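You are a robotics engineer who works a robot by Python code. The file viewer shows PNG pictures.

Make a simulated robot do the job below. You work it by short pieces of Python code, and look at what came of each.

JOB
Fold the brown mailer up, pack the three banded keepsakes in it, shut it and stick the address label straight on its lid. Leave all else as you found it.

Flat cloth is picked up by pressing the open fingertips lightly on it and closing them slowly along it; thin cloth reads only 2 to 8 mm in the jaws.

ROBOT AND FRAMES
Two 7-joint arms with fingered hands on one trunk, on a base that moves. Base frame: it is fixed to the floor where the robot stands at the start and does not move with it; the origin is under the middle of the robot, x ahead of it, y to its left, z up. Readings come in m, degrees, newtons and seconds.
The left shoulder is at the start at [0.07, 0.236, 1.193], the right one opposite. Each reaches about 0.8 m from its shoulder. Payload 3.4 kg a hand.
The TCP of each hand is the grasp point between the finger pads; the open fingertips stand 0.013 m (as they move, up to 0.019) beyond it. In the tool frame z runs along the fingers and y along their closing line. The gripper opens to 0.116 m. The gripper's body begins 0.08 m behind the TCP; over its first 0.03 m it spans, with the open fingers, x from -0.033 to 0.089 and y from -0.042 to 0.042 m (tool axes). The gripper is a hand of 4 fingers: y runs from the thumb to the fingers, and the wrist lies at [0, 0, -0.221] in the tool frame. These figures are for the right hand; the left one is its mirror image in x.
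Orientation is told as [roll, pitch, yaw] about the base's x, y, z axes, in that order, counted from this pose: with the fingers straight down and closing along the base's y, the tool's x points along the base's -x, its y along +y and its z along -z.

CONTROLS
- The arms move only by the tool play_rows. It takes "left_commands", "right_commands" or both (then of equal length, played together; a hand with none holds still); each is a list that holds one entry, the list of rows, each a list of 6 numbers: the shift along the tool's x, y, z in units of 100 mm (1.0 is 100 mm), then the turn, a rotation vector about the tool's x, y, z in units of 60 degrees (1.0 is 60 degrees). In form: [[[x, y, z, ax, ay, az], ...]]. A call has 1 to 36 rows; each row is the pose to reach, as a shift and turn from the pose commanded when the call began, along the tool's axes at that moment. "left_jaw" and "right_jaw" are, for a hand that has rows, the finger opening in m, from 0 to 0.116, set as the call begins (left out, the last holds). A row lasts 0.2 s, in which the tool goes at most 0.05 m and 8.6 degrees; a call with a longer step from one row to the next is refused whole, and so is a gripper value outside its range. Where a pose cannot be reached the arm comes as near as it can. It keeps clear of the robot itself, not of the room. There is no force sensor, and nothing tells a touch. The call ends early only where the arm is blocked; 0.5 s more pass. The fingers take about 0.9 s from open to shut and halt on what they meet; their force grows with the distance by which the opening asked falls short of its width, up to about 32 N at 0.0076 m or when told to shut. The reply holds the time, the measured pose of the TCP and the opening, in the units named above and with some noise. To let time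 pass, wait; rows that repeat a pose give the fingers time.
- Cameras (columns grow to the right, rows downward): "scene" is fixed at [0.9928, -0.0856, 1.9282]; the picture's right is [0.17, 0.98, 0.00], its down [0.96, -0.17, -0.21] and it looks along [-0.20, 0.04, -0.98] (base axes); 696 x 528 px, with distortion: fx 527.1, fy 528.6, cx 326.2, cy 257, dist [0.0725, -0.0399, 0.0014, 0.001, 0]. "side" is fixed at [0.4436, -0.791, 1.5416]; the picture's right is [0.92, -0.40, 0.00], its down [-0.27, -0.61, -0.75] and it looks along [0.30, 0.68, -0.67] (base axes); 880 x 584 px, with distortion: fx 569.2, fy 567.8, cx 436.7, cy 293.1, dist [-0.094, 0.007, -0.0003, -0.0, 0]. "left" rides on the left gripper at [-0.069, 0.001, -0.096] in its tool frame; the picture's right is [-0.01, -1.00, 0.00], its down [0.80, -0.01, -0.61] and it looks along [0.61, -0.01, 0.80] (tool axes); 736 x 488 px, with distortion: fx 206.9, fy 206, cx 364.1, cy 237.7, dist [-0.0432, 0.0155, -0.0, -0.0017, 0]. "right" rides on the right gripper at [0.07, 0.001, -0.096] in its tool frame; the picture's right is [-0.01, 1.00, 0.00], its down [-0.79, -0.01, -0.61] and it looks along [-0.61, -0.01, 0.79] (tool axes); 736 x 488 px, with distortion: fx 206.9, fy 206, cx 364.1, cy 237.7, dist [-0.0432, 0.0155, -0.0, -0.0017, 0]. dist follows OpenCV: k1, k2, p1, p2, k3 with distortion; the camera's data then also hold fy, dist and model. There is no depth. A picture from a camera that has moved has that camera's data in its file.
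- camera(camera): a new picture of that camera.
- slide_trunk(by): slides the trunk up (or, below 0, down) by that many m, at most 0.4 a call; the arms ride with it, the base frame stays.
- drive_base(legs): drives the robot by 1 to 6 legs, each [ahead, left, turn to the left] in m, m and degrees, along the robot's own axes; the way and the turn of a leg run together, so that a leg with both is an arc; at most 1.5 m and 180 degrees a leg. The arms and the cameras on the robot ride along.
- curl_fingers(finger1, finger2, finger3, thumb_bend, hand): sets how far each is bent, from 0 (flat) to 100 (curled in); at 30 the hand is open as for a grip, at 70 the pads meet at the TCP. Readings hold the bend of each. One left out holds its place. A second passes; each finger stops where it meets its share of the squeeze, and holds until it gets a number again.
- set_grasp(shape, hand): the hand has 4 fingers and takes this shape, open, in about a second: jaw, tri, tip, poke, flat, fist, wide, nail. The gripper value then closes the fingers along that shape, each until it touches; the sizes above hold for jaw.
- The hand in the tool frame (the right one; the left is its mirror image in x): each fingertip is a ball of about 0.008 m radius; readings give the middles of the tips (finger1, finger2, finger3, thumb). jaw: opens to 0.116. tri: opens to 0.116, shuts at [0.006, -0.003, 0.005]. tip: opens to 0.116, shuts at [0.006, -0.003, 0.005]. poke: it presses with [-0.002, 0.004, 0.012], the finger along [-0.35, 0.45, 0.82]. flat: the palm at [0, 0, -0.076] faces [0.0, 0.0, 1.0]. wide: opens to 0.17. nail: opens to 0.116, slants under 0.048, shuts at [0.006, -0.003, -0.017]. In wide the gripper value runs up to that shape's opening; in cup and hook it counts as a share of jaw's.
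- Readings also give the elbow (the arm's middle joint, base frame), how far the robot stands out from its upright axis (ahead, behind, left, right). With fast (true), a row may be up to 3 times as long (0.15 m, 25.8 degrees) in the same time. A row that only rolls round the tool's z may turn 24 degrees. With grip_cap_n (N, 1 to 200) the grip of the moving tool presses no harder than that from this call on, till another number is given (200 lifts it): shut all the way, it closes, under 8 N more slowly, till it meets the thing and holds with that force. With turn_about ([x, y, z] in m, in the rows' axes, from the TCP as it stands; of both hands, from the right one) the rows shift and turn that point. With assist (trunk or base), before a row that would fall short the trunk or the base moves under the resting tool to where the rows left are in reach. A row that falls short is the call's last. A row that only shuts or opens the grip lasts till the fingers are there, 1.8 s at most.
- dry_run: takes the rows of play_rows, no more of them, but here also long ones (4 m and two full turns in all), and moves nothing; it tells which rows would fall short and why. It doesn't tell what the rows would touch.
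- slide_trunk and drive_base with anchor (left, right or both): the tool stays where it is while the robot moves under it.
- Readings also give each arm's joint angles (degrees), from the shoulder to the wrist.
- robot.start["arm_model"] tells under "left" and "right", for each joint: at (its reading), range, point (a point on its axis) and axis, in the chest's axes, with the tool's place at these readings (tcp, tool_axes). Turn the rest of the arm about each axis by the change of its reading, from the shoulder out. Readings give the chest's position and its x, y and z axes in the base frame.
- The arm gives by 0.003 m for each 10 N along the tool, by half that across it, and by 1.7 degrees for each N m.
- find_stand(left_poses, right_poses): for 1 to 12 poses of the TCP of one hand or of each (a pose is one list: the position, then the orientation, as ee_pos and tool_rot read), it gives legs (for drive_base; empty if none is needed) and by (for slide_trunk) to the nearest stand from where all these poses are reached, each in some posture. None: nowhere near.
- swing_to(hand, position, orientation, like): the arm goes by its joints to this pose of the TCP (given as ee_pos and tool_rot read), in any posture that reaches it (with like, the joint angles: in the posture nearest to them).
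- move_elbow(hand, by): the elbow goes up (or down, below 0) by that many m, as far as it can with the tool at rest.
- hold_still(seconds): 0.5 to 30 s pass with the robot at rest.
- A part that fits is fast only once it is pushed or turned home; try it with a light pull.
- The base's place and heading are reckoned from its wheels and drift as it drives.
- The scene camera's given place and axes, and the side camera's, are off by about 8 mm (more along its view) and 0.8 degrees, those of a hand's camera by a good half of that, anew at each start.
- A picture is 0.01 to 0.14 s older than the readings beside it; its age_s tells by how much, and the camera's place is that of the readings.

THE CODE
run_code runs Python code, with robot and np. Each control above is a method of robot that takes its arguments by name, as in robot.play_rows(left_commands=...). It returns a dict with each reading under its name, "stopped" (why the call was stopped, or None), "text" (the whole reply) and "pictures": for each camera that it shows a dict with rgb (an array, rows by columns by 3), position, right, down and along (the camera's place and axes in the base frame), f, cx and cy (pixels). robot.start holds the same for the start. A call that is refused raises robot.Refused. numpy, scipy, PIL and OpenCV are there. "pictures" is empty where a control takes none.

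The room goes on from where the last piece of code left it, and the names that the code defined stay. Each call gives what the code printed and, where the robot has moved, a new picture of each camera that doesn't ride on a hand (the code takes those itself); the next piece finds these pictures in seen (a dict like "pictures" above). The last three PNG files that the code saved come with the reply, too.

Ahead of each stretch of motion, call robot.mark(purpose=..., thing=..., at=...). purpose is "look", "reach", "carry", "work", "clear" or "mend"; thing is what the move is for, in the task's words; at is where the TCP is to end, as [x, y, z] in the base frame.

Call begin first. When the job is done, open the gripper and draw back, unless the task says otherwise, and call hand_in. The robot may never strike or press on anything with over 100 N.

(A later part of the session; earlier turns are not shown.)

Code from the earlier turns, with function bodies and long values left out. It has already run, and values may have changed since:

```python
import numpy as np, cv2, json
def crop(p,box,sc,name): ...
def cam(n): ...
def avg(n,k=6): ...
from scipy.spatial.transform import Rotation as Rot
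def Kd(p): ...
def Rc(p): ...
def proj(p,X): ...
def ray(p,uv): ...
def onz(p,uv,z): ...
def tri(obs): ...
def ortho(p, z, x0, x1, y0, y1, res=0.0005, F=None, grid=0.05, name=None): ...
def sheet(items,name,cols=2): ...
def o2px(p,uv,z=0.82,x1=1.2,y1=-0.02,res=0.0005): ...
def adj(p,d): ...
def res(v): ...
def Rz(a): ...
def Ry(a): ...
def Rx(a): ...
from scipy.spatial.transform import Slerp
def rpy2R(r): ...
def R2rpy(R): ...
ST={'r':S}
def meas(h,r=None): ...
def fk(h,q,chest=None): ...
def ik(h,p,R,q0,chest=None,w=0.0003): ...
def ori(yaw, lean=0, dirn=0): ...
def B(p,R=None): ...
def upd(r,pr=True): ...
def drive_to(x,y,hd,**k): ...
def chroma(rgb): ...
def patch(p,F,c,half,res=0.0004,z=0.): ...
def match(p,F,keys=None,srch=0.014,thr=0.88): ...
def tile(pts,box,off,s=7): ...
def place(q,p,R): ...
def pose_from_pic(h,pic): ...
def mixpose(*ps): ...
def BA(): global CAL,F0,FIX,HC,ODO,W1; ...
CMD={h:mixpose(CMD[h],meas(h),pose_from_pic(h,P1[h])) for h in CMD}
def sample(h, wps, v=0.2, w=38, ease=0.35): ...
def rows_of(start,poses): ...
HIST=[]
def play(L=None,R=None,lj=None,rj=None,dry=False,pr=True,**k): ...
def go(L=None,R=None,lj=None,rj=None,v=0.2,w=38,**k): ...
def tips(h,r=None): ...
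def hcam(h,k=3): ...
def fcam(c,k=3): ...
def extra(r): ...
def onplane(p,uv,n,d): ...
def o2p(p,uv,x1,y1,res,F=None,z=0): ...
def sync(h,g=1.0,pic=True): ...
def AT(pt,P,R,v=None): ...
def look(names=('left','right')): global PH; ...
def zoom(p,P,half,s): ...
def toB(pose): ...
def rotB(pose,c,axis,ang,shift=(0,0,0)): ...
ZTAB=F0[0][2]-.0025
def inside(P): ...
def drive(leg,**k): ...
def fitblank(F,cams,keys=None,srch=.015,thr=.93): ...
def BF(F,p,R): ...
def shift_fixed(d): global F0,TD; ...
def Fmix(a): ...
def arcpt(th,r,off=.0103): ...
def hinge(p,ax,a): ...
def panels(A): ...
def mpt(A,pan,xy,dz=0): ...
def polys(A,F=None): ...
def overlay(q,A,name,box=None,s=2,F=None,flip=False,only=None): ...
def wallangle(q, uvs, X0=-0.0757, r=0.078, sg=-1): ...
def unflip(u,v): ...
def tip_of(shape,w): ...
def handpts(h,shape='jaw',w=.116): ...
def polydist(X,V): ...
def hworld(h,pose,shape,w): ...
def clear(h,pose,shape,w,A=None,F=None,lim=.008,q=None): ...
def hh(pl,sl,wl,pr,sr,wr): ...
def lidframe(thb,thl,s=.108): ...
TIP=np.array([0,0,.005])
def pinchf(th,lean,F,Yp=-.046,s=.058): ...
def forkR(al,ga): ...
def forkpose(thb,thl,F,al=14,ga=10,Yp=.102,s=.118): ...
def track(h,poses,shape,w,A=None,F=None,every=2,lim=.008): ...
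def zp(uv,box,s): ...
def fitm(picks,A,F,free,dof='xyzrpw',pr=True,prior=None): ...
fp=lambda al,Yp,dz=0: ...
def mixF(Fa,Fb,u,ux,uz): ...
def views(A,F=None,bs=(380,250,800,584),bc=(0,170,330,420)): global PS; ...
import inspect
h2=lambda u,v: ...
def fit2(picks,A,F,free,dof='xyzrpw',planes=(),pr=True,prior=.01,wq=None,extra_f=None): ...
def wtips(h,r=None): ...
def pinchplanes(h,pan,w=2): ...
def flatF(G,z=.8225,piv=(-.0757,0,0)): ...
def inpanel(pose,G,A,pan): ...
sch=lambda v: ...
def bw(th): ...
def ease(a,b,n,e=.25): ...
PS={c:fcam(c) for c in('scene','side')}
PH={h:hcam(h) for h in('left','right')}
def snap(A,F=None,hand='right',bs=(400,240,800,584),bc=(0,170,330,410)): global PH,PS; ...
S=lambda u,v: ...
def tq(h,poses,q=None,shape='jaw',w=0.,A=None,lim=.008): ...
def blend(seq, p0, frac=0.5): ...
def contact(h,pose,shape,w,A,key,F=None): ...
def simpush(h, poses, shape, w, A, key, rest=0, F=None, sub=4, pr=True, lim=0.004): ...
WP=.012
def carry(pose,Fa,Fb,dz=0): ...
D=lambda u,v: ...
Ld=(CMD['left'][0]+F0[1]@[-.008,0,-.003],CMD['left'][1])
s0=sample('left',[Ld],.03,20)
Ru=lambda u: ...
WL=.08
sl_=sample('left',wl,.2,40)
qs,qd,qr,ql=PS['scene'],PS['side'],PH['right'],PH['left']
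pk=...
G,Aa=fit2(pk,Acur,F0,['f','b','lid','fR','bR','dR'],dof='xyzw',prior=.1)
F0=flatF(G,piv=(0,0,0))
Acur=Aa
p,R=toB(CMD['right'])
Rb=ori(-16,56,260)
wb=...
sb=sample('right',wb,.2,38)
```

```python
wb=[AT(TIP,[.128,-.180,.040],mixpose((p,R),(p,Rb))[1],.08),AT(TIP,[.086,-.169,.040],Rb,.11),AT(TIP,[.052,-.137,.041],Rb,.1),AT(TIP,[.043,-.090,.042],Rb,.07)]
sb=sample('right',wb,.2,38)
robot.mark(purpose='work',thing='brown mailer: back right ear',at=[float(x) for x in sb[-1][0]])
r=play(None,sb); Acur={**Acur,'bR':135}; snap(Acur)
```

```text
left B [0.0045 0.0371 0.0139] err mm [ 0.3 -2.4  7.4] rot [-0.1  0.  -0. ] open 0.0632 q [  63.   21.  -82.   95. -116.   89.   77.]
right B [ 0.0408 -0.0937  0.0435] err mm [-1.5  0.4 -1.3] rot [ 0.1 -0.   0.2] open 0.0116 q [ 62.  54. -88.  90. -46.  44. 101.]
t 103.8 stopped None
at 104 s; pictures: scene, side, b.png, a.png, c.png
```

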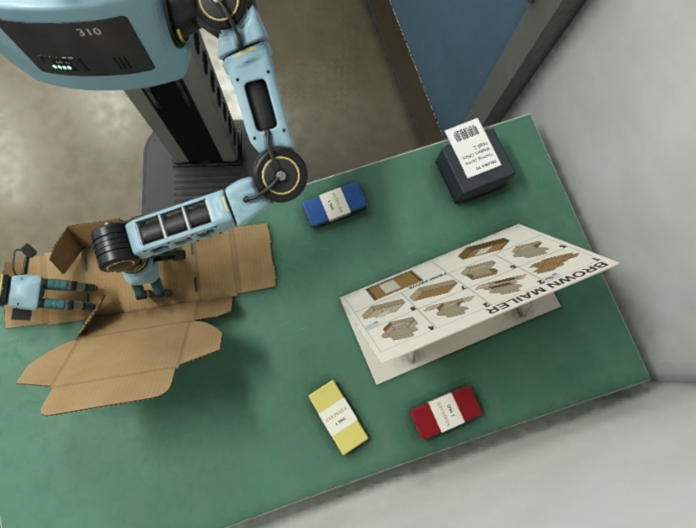

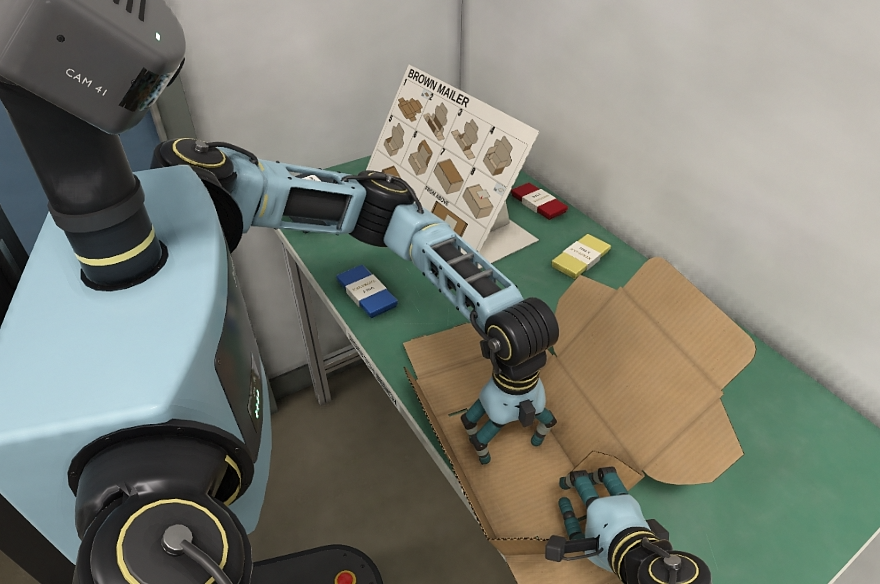

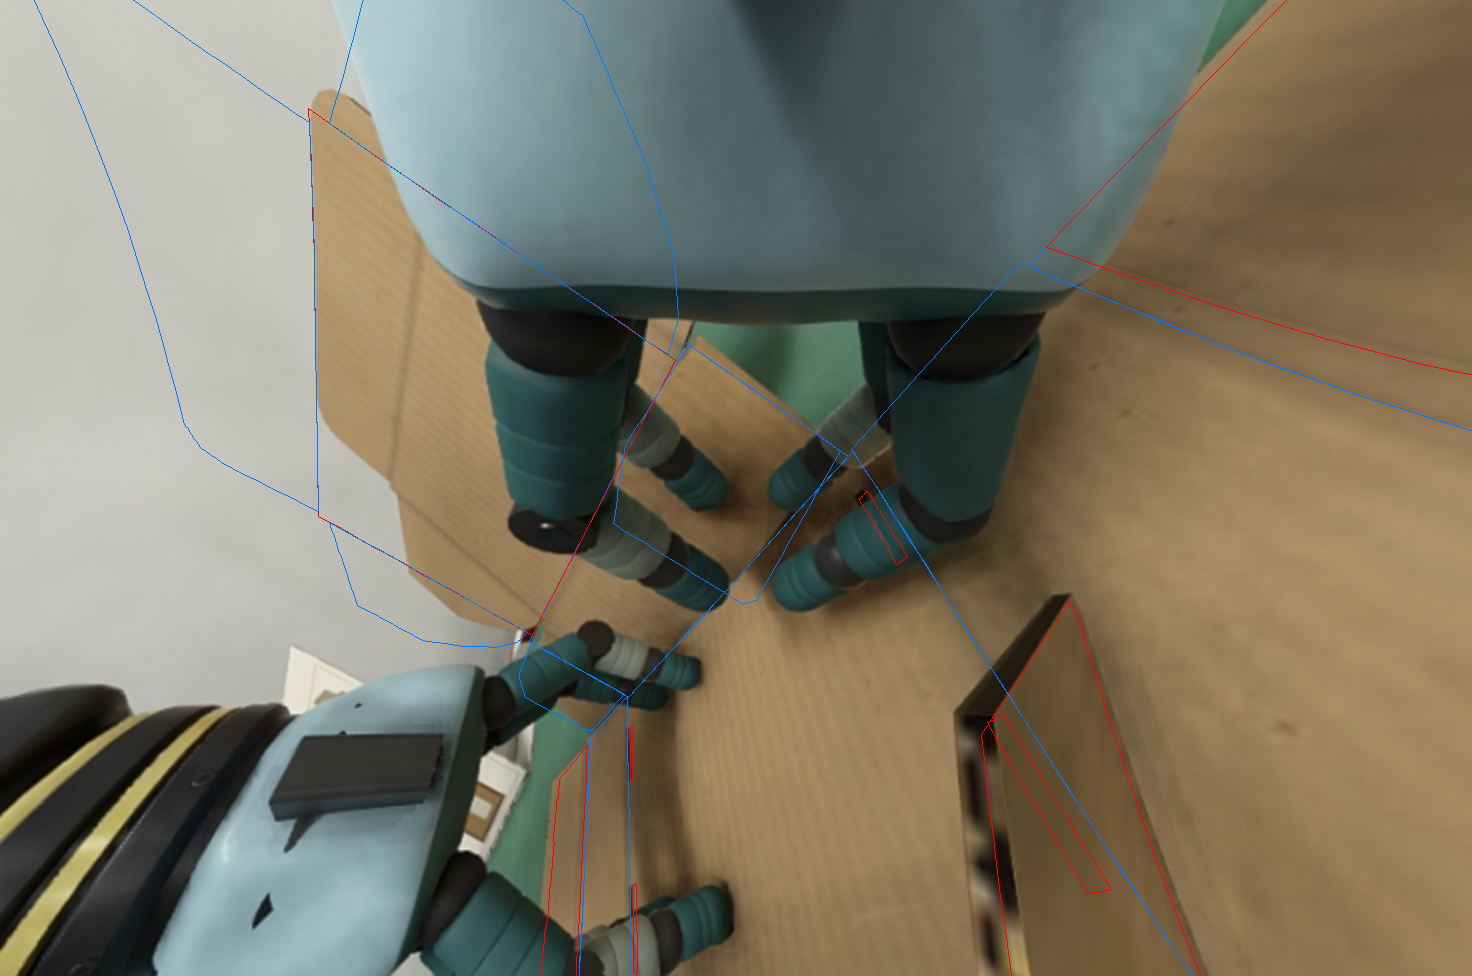

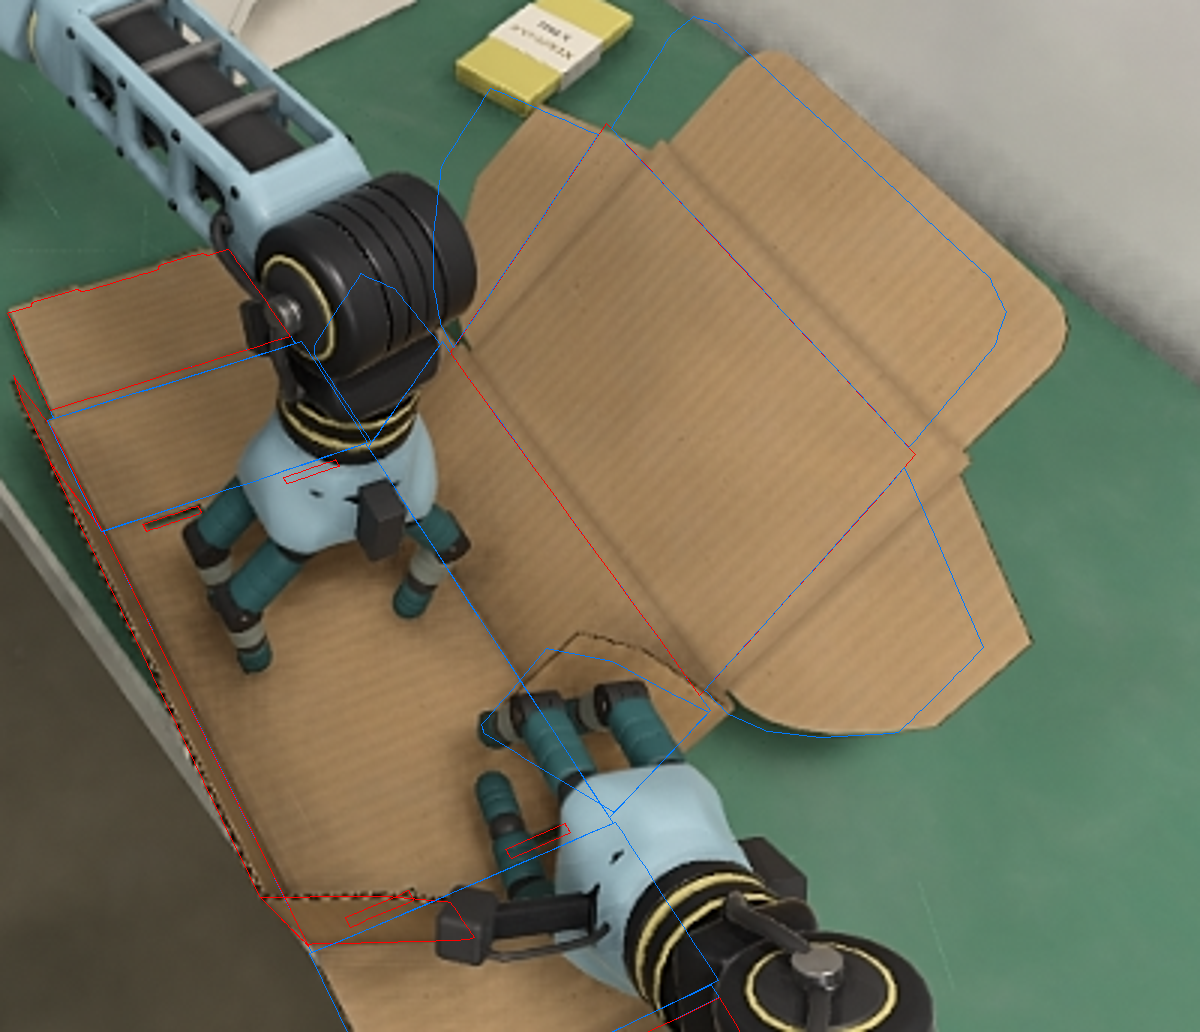

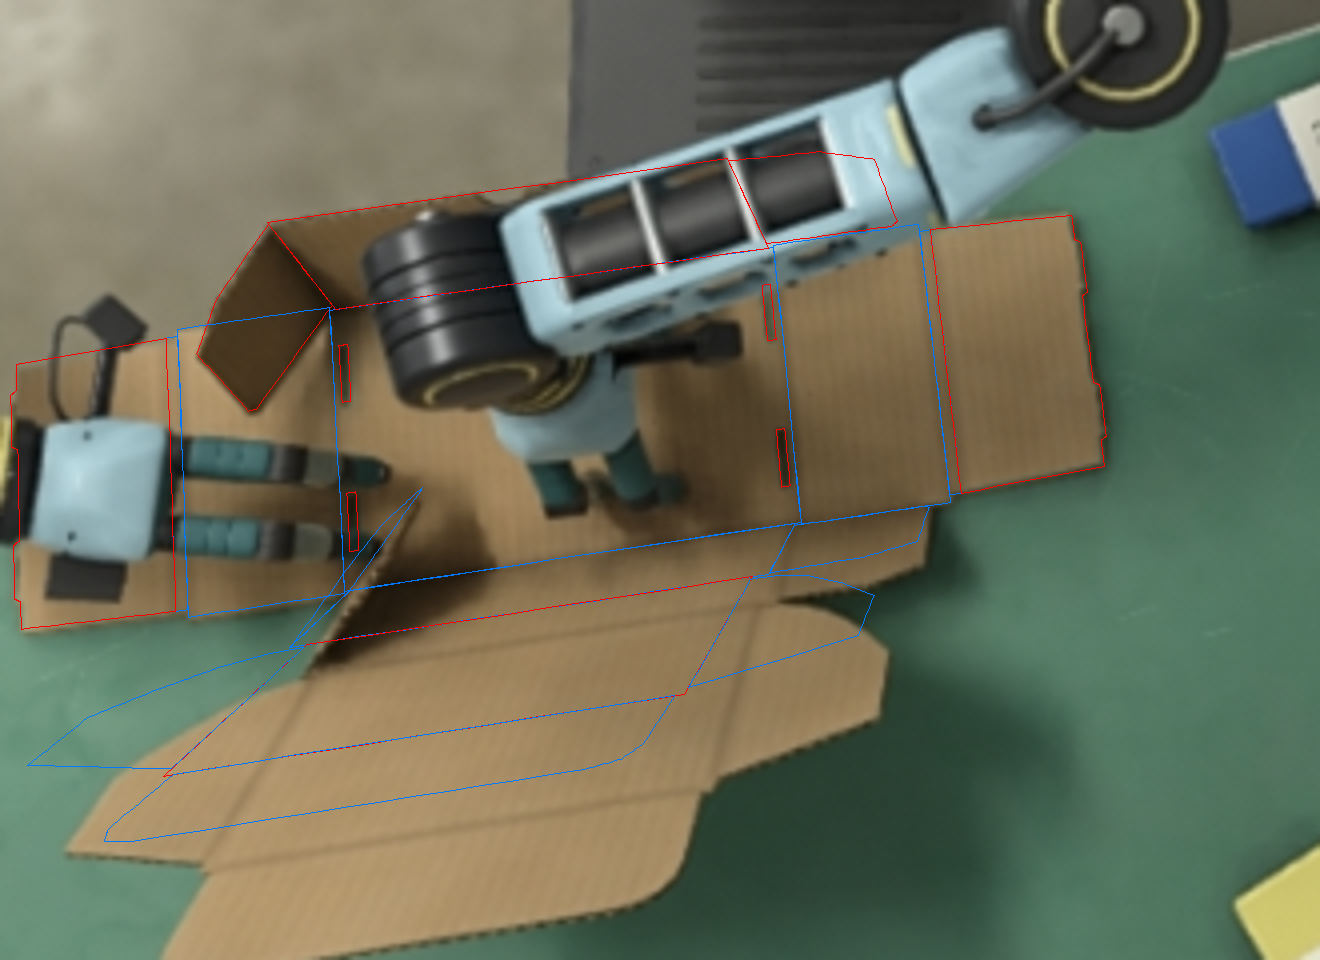

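```python
qs,qd,qr=PS['scene'],PS['side'],PH['right']
pk=[(qs,S(421,497),'bR',(.0815,-.185)),(qd,D(578,634),'bR',(.137,-.1865)),(qd,D(735,708),'b',(.1535,-.115)),(qd,D(1031,642),'dR',(.271,-.1765)),(qs,S(66,852),'dR',(.271,-.1765)),(qs,S(880,717),'dL',(.271,.1765)),(qs,S(924,567),'bL',(.137,.1865)),(qr,unflip(698,338),'b',(.1535,-.115))]
G,Aa=fit2(pk,Acur,F0,['b','lid','bR'],dof='',prior=.01)
print(ST['r']['left_fingertips'],ST['r']['left_bend']); print(tips('left').round(4))
print(HIST[-2][0]['left_fingertips'])
overlay(PH['left'],Aa,'c.png',F=F0,flip=True)
```

```text
pose [ 0.7253 -0.4459  0.8225] [ 0.    0.   -1.85] {'b': 52.0, 'lid': -0.7, 'bR': 135.6} res [1.2 0.6 1.6 1.4 1.9 1.2 1.2 0.8] []
[[-0.0191, 0.036, 0.0051], [0.0187, 0.0348, 0.0053], [0.0188, -0.0371, 0.0046], [-0.0189, -0.0425, 0.0047]] [51.0, 51.0, 50.0, 46.0]
[[-0.0308  0.0573  0.0088]
 [-0.0309  0.0195  0.0086]
 [ 0.041   0.0171  0.0093]
 [ 0.0476  0.0546  0.0092]]
[[-0.0197, 0.0479, 0.0037], [0.0193, 0.0477, 0.0044], [0.0195, -0.0488, 0.0044], [-0.0196, -0.0484, 0.0046]]
at 104 s; pictures: c.png
```

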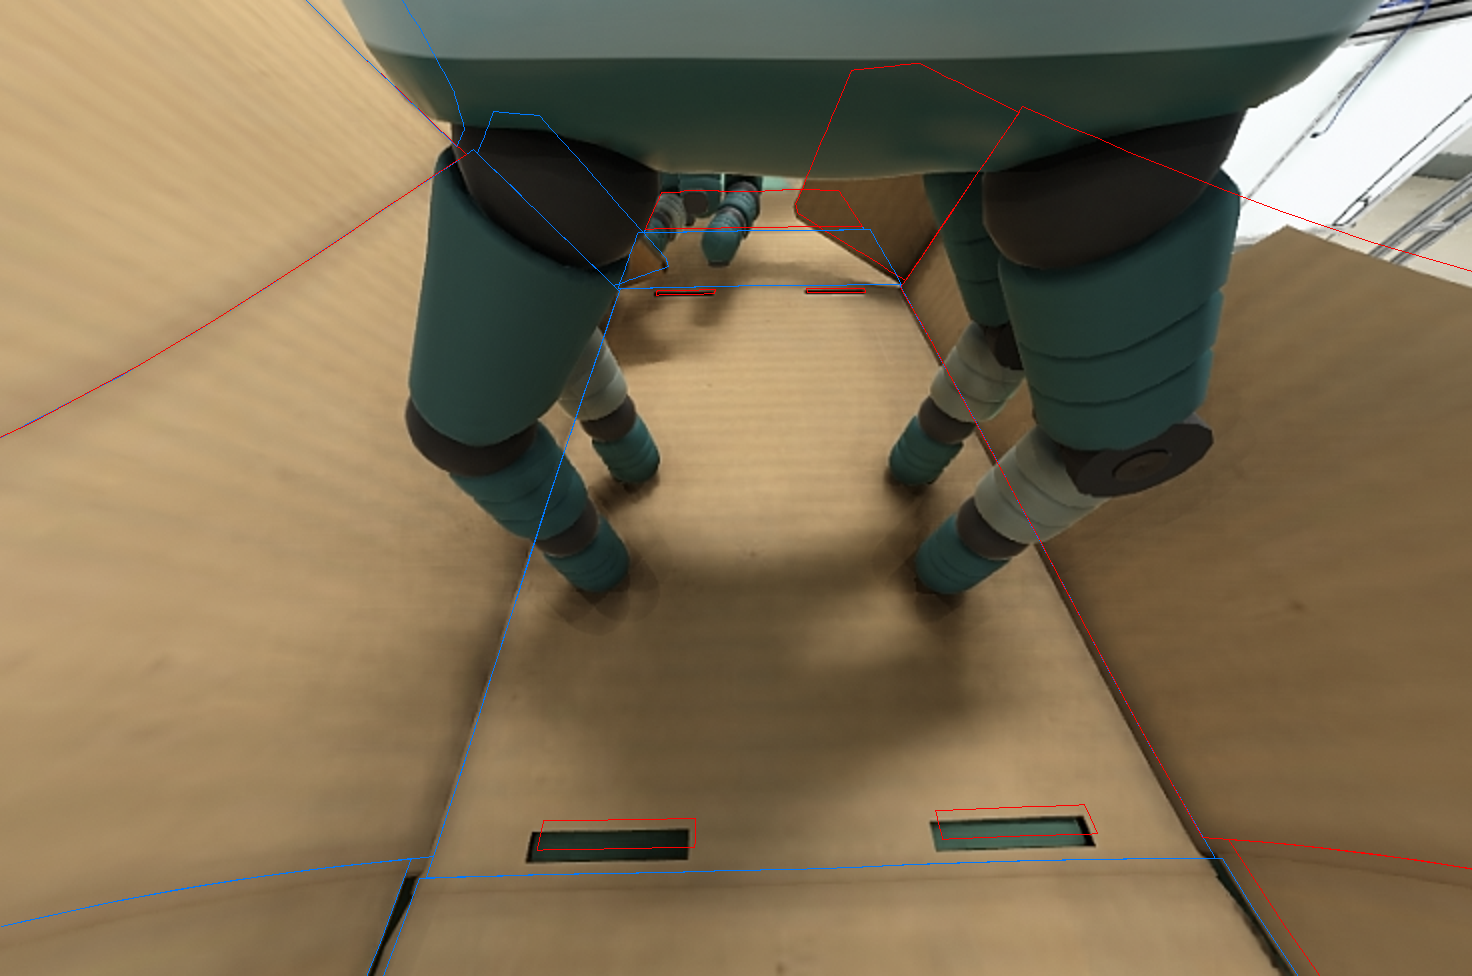

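```python
from scipy.optimize import minimize
Acur={**Acur,'bR':67,'b':63.5}
def chain(x):
    a=np.radians([x[0],x[0]+x[1]/2,x[0]+x[1]]); return np.r_[[[0,0]],np.cumsum(np.c_[np.cos(a),np.sin(a)]*np.array([[.079],[.006],[.079]]),0)]
def segd(Q,P):
    o=[]
    for a,b in zip(P[:-1],P[1:]):
        t=np.clip((Q-a)@(b-a)/((b-a)@(b-a)),0,1); o.append(np.linalg.norm(Q-a-t[:,None]*(b-a),axis=1))
    return np.array(o)
def simroll(h,poses,shape,ws,sg=-1,x0=(0,0),top0=(0,0),A=None,sub=6,pr=True,lim=.005,omax=115,F=None):
    F=F or F0; n='R' if sg<0 else 'L'; x=np.array(x0,float); top=np.array(top0,float); prev=poses[0]; out=[]; ws=np.broadcast_to(ws,len(poses)); wp=ws[0]
    for k,(p,w) in enumerate(zip(poses,ws)):
        sl=Slerp([0,1],Rot.from_matrix([prev[1],p[1]])); ns=max(sub,int(np.linalg.norm(p[0]-prev[0])/.0025))
        for u in np.linspace(0,1,ns+1)[1:]:
            X,r,N=hworld(h,(prev[0]+(p[0]-prev[0])*u,sl(u).as_matrix()),shape,wp+(w-wp)*u); X=(X-F[0])@F[1]; ex=np.maximum(0,np.abs(X[:,0])-.072); ok=ex<r
            Q=np.c_[sg*X[ok,1]-.118,X[ok,2]+.00125]; rr=np.sqrt(r[ok]**2-ex[ok]**2)+.00125; NN=N[ok]
            en=lambda v:((v[0]-top[0]/2)**2+.5*(v[1]-top[1]/2)**2)*1e-3+((v-x)**2).sum()*2e-4
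            cons=[{'type':'ineq','fun':lambda v:(segd(Q,chain(v)).min(0)-rr)*1000}] if ok.any() else []
            x=minimize(en,x,constraints=cons,method='SLSQP',bounds=[(max(0,x[0]-8),min(omax,x[0]+8)),(max(0,x[1]-12),min(182,x[1]+12))]).x; top=np.maximum(top,x)
        prev=p; wp=w; Aa={**(A or {}),'o'+n:x[0],'s'+n:x[1]/2,'i'+n:x[1]/2}; out.append(Aa)
        if pr:
            c=[]
            if ok.any():
                d=segd(Q,chain(x))-rr
                for j,nm in((0,'o'),(2,'i')):
                    i=d[j].argmin()
                    if d[j,i]<.002: c.append('%s:%s r%.0f %.1f'%(nm,NN[i],np.linalg.norm(Q[i]-chain(x)[j])*1000,d[j,i]*1000))
            print(k,((p[0]-F[0])@F[1]).round(3),'w%.3f'%w,'o,beta',x.round(0),c,[s for s in clear(h,p,shape,w,Aa,F,lim=lim) if s[:3] not in('o'+n+':','s'+n+':','i'+n+':')])
    return out
Rh=ori(-18,76,252)
wr=[AT(TIP,[.032,-.17,.048],ori(-16,60,259)),AT(TIP,[-.035,-.265,.052],ori(-17,70,255)),AT(TIP,[-.077,-.302,.012],Rh),AT(TIP,[-.078,-.283,-.034],Rh,.12),AT(TIP,[-.077,-.263,-.030],Rh,.07),AT(TIP,[-.072,-.243,.022],Rh,.09),AT(TIP,[-.045,-.195,.05],ori(-10,80,260),.1),AT(TIP,[-.012,-.145,.056],ori(0,80,270),.1),AT(TIP,[-.005,-.113,.056],ori(0,80,270),.07)]
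sr=sample('right',wr,.2,38)
o=simroll('right',sr,'jaw',WP,A={**Acur,'fR':62,'bR':67})
tq('right',sr[::4])
```

```text
0 [ 0.042 -0.105  0.046] w0.012 o,beta [0. 0.] [] ['bR:mid-n -10']
1 [ 0.039 -0.138  0.048] w0.012 o,beta [0. 0.] [] ['bR:tip+n -9']
2 [ 0.03  -0.177  0.051] w0.012 o,beta [0. 0.] [] []
3 [ 0.013 -0.213  0.052] w0.012 o,beta [0. 0.] [] []
4 [-0.012 -0.244  0.053] w0.012 o,beta [0. 0.] [] []
5 [-0.039 -0.273  0.053] w0.012 o,beta [0. 0.] [] []
6 [-0.066 -0.296  0.036] w0.012 o,beta [0. 0.] [] []
7 [-0.079 -0.306  0.007] w0.012 o,beta [0. 0.] [] []
8 [-0.079 -0.3   -0.016] w0.012 o,beta [0. 0.] [] []
9 [-0.08  -0.286 -0.033] w0.012 o,beta [0. 0.] [] []
10 [-0.079 -0.273 -0.03 ] w0.012 o,beta [3. 3.] ['i:mid+n r89 0.0'] []
11 [-0.078 -0.261 -0.02 ] w0.012 o,beta [8. 8.] ['i:mid+n r84 0.0'] []
12 [-0.076 -0.257 -0.003] w0.012 o,beta [13. 12.] ['i:mid+n r83 0.0'] []
13 [-0.075 -0.252  0.015] w0.012 o,beta [16. 16.] ['i:mid+n r84 0.0'] []
14 [-0.071 -0.242  0.029] w0.012 o,beta [21. 20.] ['i:mid+n r81 0.0'] []
15 [-0.063 -0.227  0.04 ] w0.012 o,beta [25. 24.] ['i:tip+c r26 0.0'] ['table:mid-n 5']
16 [-0.053 -0.211  0.047] w0.012 o,beta [38. 20.] ['i:tip+c r18 0.0'] ['table:mid-n 4']
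17 [-0.043 -0.195  0.052] w0.012 o,beta [48. 18.] ['i:tip+c r11 0.0'] []
18 [-0.03  -0.179  0.055] w0.012 o,beta [58. 15.] ['o:tip+c r86 1.6', 'i:tip+c r9 0.0'] []
19 [-0.019 -0.164  0.056] w0.012 o,beta [69. 13.] ['o:tip+c r80 -0.0'] ['fR:tip+c -2']
20 [-0.011 -0.147  0.057] w0.012 o,beta [80. 13.] ['o:tip+c r74 -0.0'] ['fR:tip-c -8', 'bR:tip-n 5']
21 [-0.007 -0.133  0.057] w0.012 o,beta [91. 13.] ['o:tip+c r71 -0.0'] ['fR:mid-c -10', 'bR:mid-n -1']
22 [-0.005 -0.122  0.057] w0.012 o,beta [100.  13.] ['o:tip-c r43 -0.0'] ['fR:mid-c -9', 'bR:mid-n -4']
23 [-0.005 -0.118  0.057] w0.012 o,beta [106.  13.] ['o:tip-c r44 -0.0'] ['fR:mid-c -11', 'bR:mid-n -3']
   [ 61.  54. -87.  89. -44.  45.  99.] 0.0 0.0 []
   [ 49.  71. -81.  82. -21.  62.  69.] 0.0 0.0 []
   [ 32.  68. -79.  64.  -5.  76.  43.] 0.0 0.0 []
   [ 32.  71. -79.  77.  -5.  66.  44.] 0.0 0.0 []
   [ 39.  71. -78.  84. -10.  66.  53.] 0.0 0.0 ['table:mid-n 8']
   [ 49.  55. -81.  74. -18.  72.  61.] 0.0 0.0 []
at 104 s; pictures: none, as the robot has not moved
```

```python
Rh=ori(-12,76,258)
wr=[AT(TIP,[.032,-.17,.048],ori(-16,60,259)),AT(TIP,[-.035,-.265,.054],ori(-14,70,258)),AT(TIP,[-.076,-.303,.014],Rh),AT(TIP,[-.0775,-.284,-.034],Rh,.12),AT(TIP,[-.0765,-.262,-.030],Rh,.07),AT(TIP,[-.075,-.240,.022],ori(-6,78,264),.09),AT(TIP,[-.058,-.205,.053],ori(2,80,272),.1),AT(TIP,[-.02,-.152,.053],ori(2,80,272),.1),AT(TIP,[-.006,-.1165,.053],ori(0,80,270),.07)]
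sr=sample('right',wr,.2,38)
o=simroll('right',sr,'jaw',WP,A={**Acur,'fR':100,'bR':100},lim=.007)
tq('right',sr[::4]); play(None,sr,dry=True)
print('table edge by right camera'); 
```

```text
0 [ 0.042 -0.105  0.046] w0.012 o,beta [0. 0.] [] ['bR:mid+n -11']
1 [ 0.039 -0.136  0.048] w0.012 o,beta [0. 0.] [] []
2 [ 0.031 -0.174  0.05 ] w0.012 o,beta [0. 0.] [] []
3 [ 0.015 -0.209  0.053] w0.012 o,beta [0. 0.] [] []
4 [-0.008 -0.239  0.055] w0.012 o,beta [0. 0.] [] []
5 [-0.034 -0.268  0.056] w0.012 o,beta [0. 0.] [] []
6 [-0.06  -0.293  0.043] w0.012 o,beta [0. 0.] [] []
7 [-0.077 -0.308  0.014] w0.012 o,beta [0. 0.] [] []
8 [-0.078 -0.303 -0.009] w0.012 o,beta [0. 0.] [] []
9 [-0.078 -0.294 -0.03 ] w0.012 o,beta [0. 0.] [] []
10 [-0.078 -0.279 -0.032] w0.012 o,beta [2. 1.] ['i:mid+n r88 0.0'] []
11 [-0.077 -0.266 -0.028] w0.012 o,beta [6. 5.] ['i:mid+n r86 0.0'] []
12 [-0.077 -0.257 -0.013] w0.012 o,beta [11. 11.] ['i:mid+n r87 0.0'] []
13 [-0.076 -0.253  0.003] w0.012 o,beta [14. 15.] ['i:mid+n r87 0.0'] []
14 [-0.076 -0.247  0.02 ] w0.012 o,beta [18. 19.] ['i:mid+n r80 -0.0'] []
15 [-0.073 -0.236  0.035] w0.012 o,beta [23. 22.] ['i:mid+n r77 -0.0'] []
16 [-0.066 -0.224  0.048] w0.012 o,beta [30. 22.] ['i:tip+n r31 -0.0'] ['table:mid-n 4']
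17 [-0.057 -0.208  0.054] w0.012 o,beta [40. 22.] ['i:tip+n r22 -0.0'] []
18 [-0.045 -0.193  0.054] w0.012 o,beta [49. 19.] ['i:tip+n r12 -0.0'] []
19 [-0.033 -0.177  0.054] w0.012 o,beta [59. 14.] ['o:tip+n r85 1.1', 'i:tip+n r9 0.1'] []
20 [-0.022 -0.162  0.054] w0.012 o,beta [69. 13.] ['o:tip+n r77 -0.0'] []
21 [-0.016 -0.148  0.054] w0.012 o,beta [79. 13.] ['o:tip+n r72 -0.0'] []
22 [-0.011 -0.135  0.054] w0.012 o,beta [89. 13.] ['o:tip+n r69 -0.0'] []
23 [-0.007 -0.125  0.054] w0.012 o,beta [98. 13.] ['o:tip+n r68 -0.0'] ['fR:tip+c 6']
24 [-0.006 -0.121  0.054] w0.012 o,beta [102.  13.] ['o:tip-c r40 -0.0'] ['fR:tip+c 2']
   [ 61.  54. -87.  89. -44.  45.  99.] 0.0 0.0 []
   [ 51.  69. -81.  81. -23.  64.  71.] 0.0 0.0 []
   [ 36.  65. -79.  58. -11.  83.  46.] 0.0 0.0 []
   [ 35.  64. -79.  66. -12.  77.  46.] 0.0 0.0 []
   [ 43.  66. -79.  75. -17.  80.  55.] 0.0 0.0 []
   [ 48.  55. -79.  72. -20.  76.  61.] 0.0 0.0 []
   [ 48.  52. -79.  75. -20.  69.  63.] 0.0 0.0 []
25 rows: every row is in reach
right fingertips at the last pose, as now bent (base frame): [[0.696, -0.558, 0.889], [0.734, -0.559, 0.89], [0.733, -0.565, 0.861], [0.695, -0.563, 0.861]]
table edge by right camera
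at 104 s; pictures: scene, side
```

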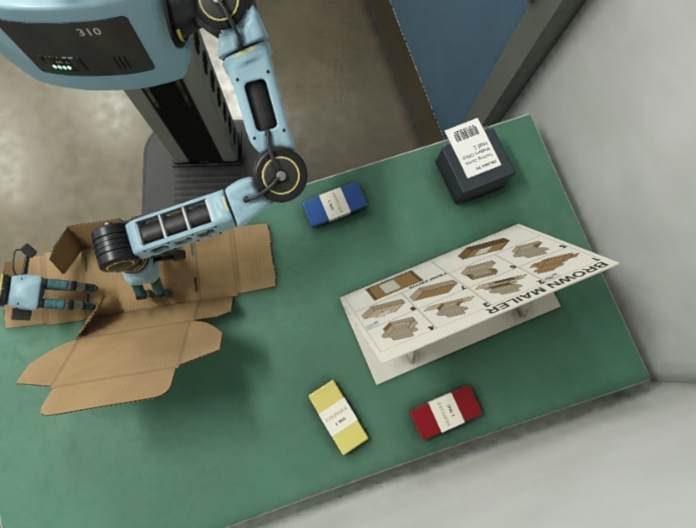

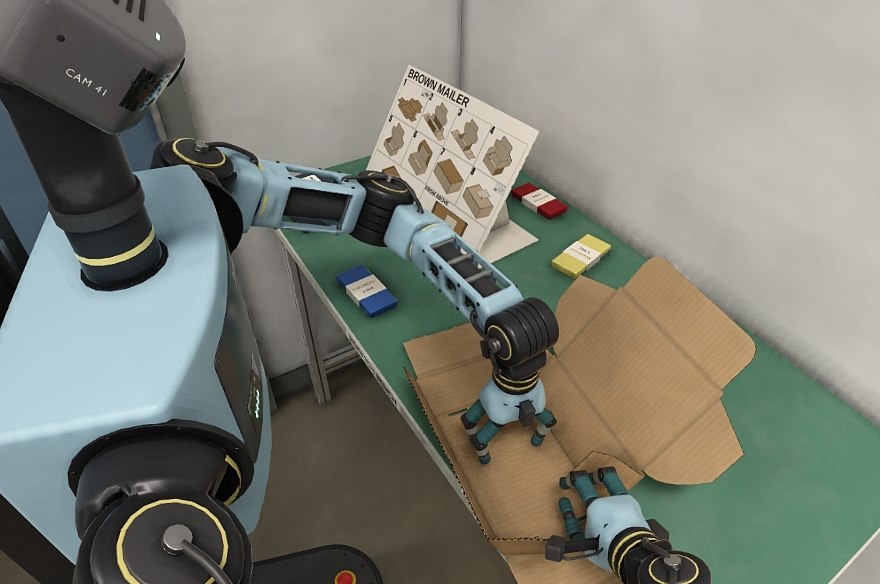

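```python
e=onz(PS['scene'],[S(0,433),S(1171,72)],ZTAB); print('edge check',inside(e).round(4))
wr1=[AT(TIP,[.032,-.17,.048],ori(-16,60,259)),AT(TIP,[-.035,-.268,.055],ori(-14,70,258)),AT(TIP,[-.076,-.308,.016],Rh,.17),AT(TIP,[-.0775,-.290,-.033],Rh,.11),AT(TIP,[-.0765,-.266,-.033],Rh,.07)]
sr=sample('right',wr1,.2,38)
robot.mark(purpose='reach',thing='brown mailer: right side panel',at=[float(x) for x in sr[-1][0]])
r=play(None,sr); snap({**Acur,'oR':4,'sR':2,'iR':2})
```

```text
edge check [ 0.001  -0.0001]
left B [0.0025 0.0362 0.0133] err mm [-1.6 -3.3  6.8] rot [-0.1  0.  -0. ] open 0.0776 q [  62.   21.  -83.   95. -116.   89.   77.]
right B [-0.0789 -0.2713 -0.0339] err mm [-1.4 -0.5 -2.1] rot [ 0.2 -0.   0.1] open 0.0117 q [ 34.  62. -81.  60. -10.  78.  43.]
t 107.6 stopped None
at 108 s; pictures: scene, side, b.png, a.png, c.png
```

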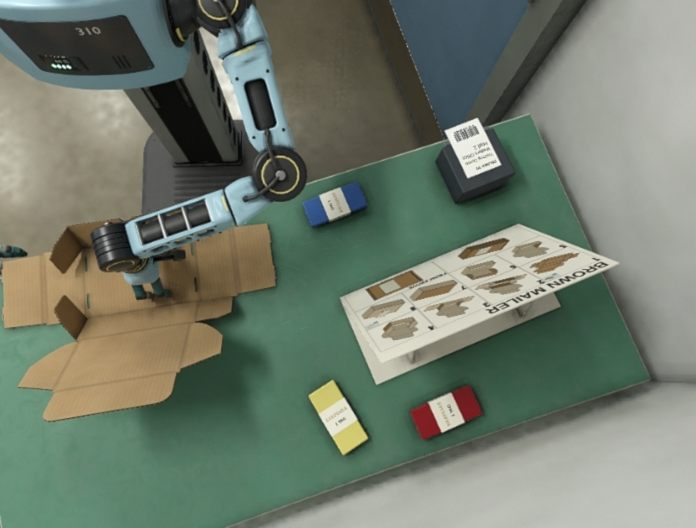

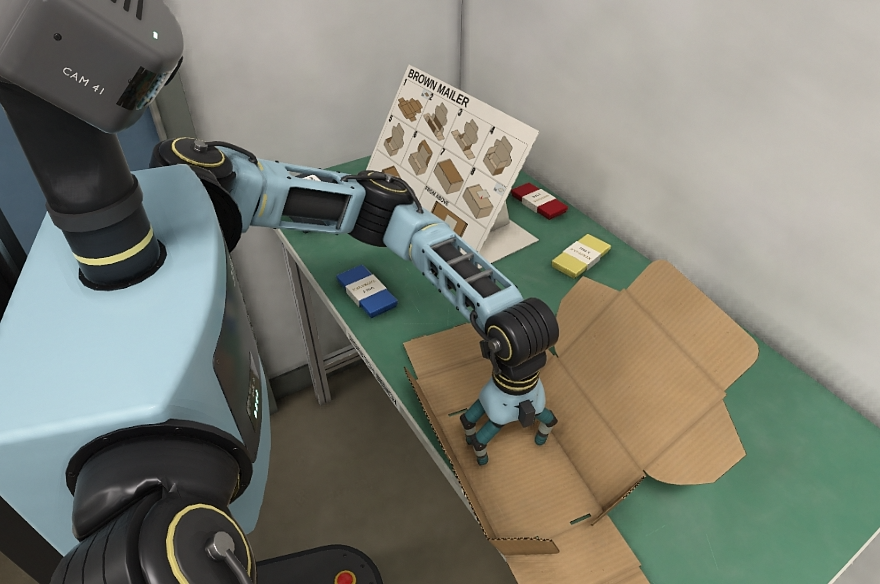

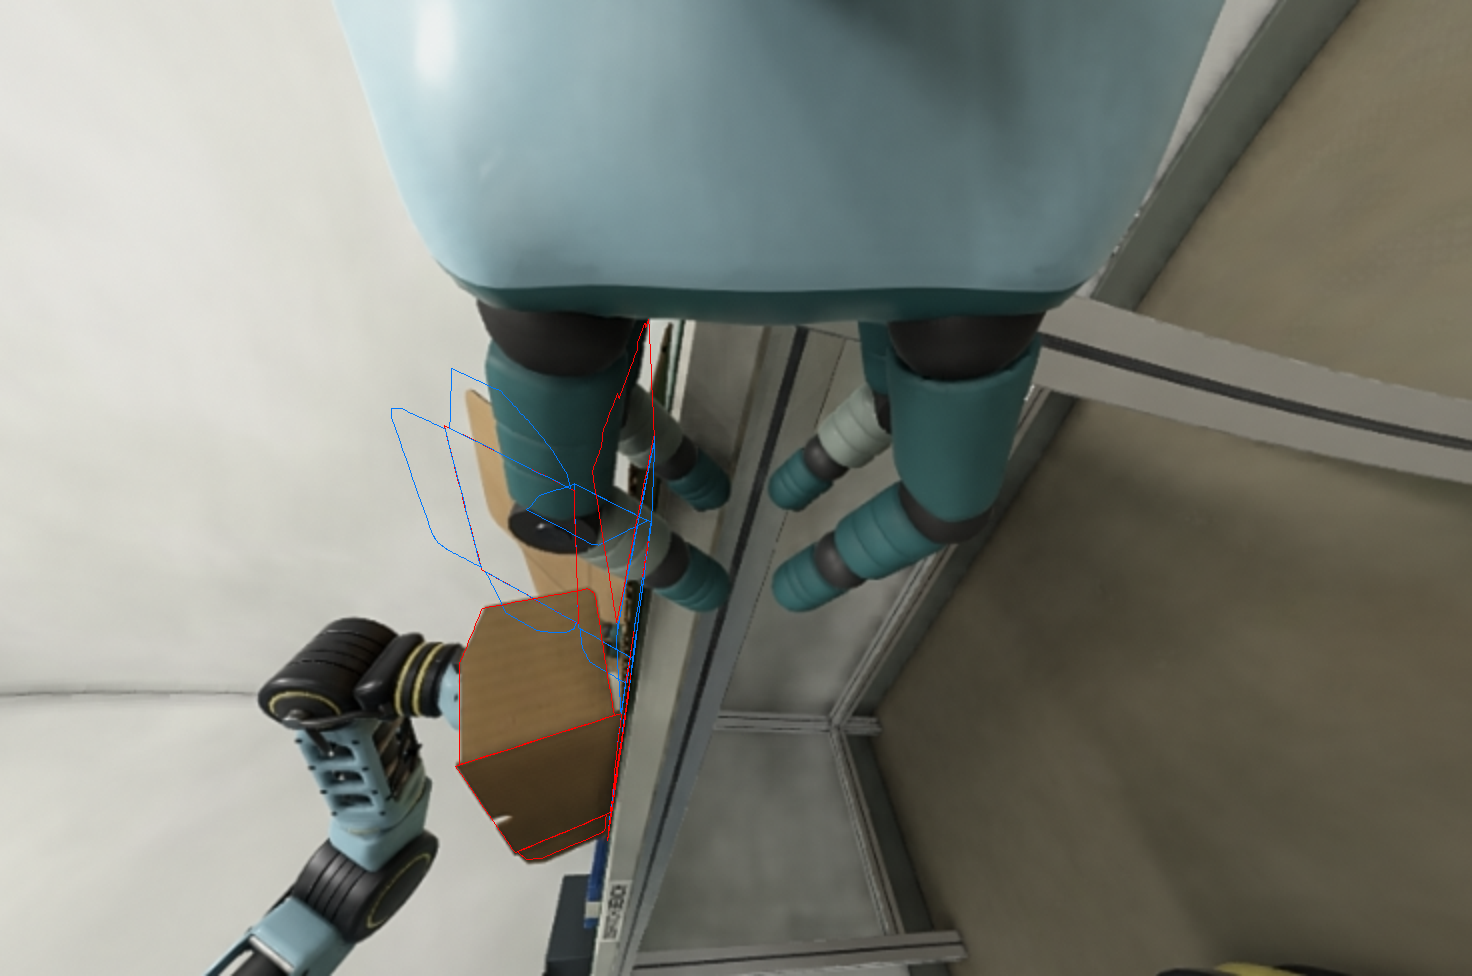

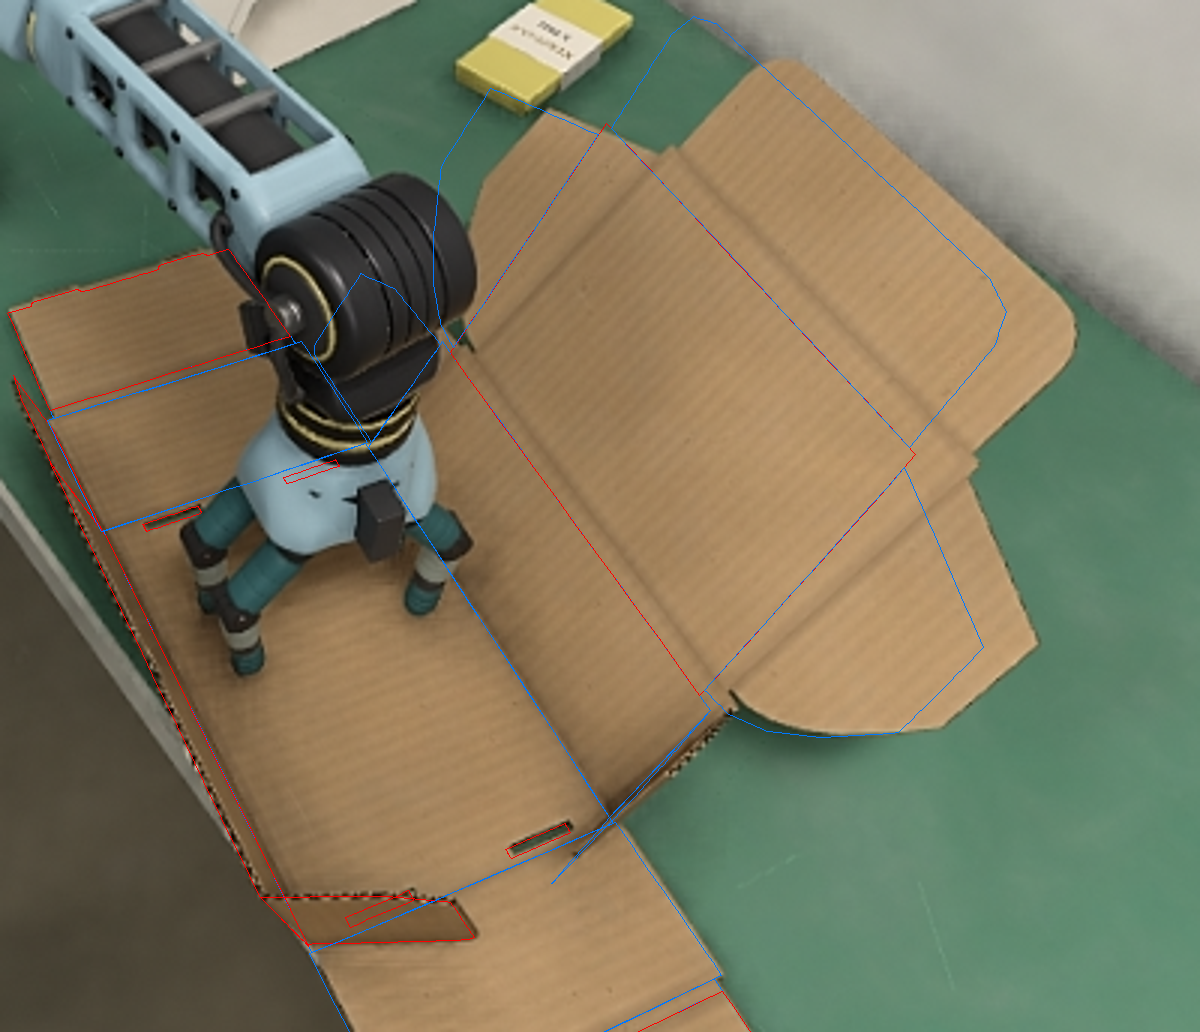

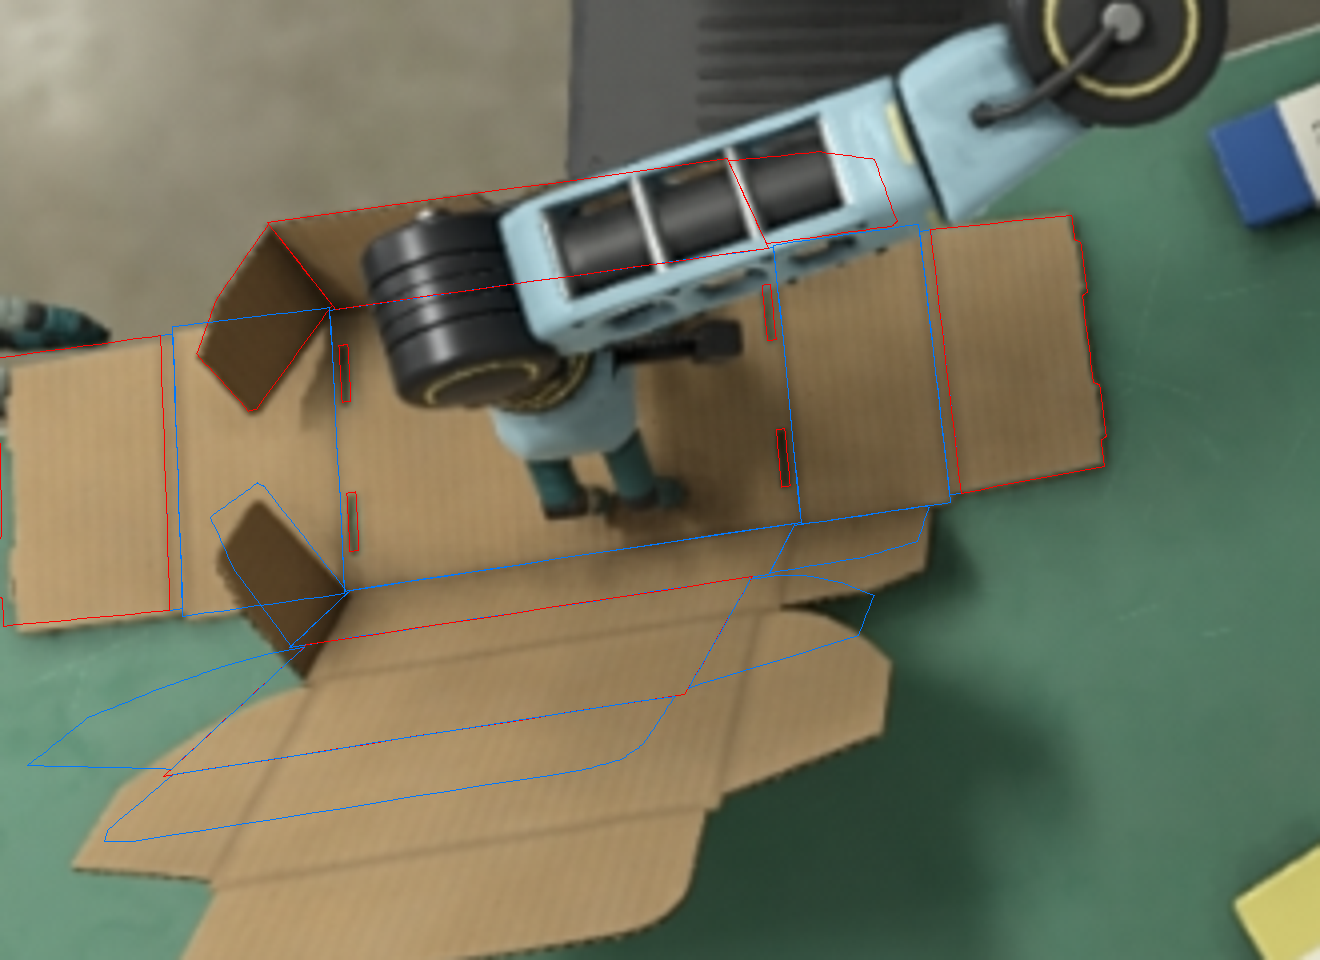

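```python
Acur={**Acur,'b':50,'lid':-1}
wr2=[AT(TIP,[-.0745,-.256,-.018],Rh,.08),AT(TIP,[-.074,-.240,.022],ori(-6,78,264),.09),AT(TIP,[-.059,-.205,.056],ori(2,80,272),.1),AT(TIP,[-.02,-.152,.055],ori(2,80,272),.08),AT(TIP,[-.005,-.1165,.054],ori(0,80,270),.05)]
sr=sample('right',wr2,.2,38)
robot.mark(purpose='work',thing='brown mailer: right side panel',at=[float(x) for x in sr[-1][0]])
r=play(None,sr); Acur={**Acur,'oR':101,'sR':6,'iR':6,'fR':110,'bR':110}; snap(Acur,hand='left')
```

```text
left B [0.0029 0.0364 0.0129] err mm [-1.3 -3.   6.4] rot [-0.1  0.   0.1] open 0.0794 q [  62.   21.  -83.   94. -116.   89.   77.]
right B [-0.0088 -0.123   0.0561] err mm [-3.8 -1.6  1.2] rot [ 0.4 -0.2  0.5] open 0.0123 q [ 47.  53. -78.  76. -20.  69.  63.]
t 111.5 stopped None
at 111 s; pictures: scene, side, b.png, a.png, c.png
```

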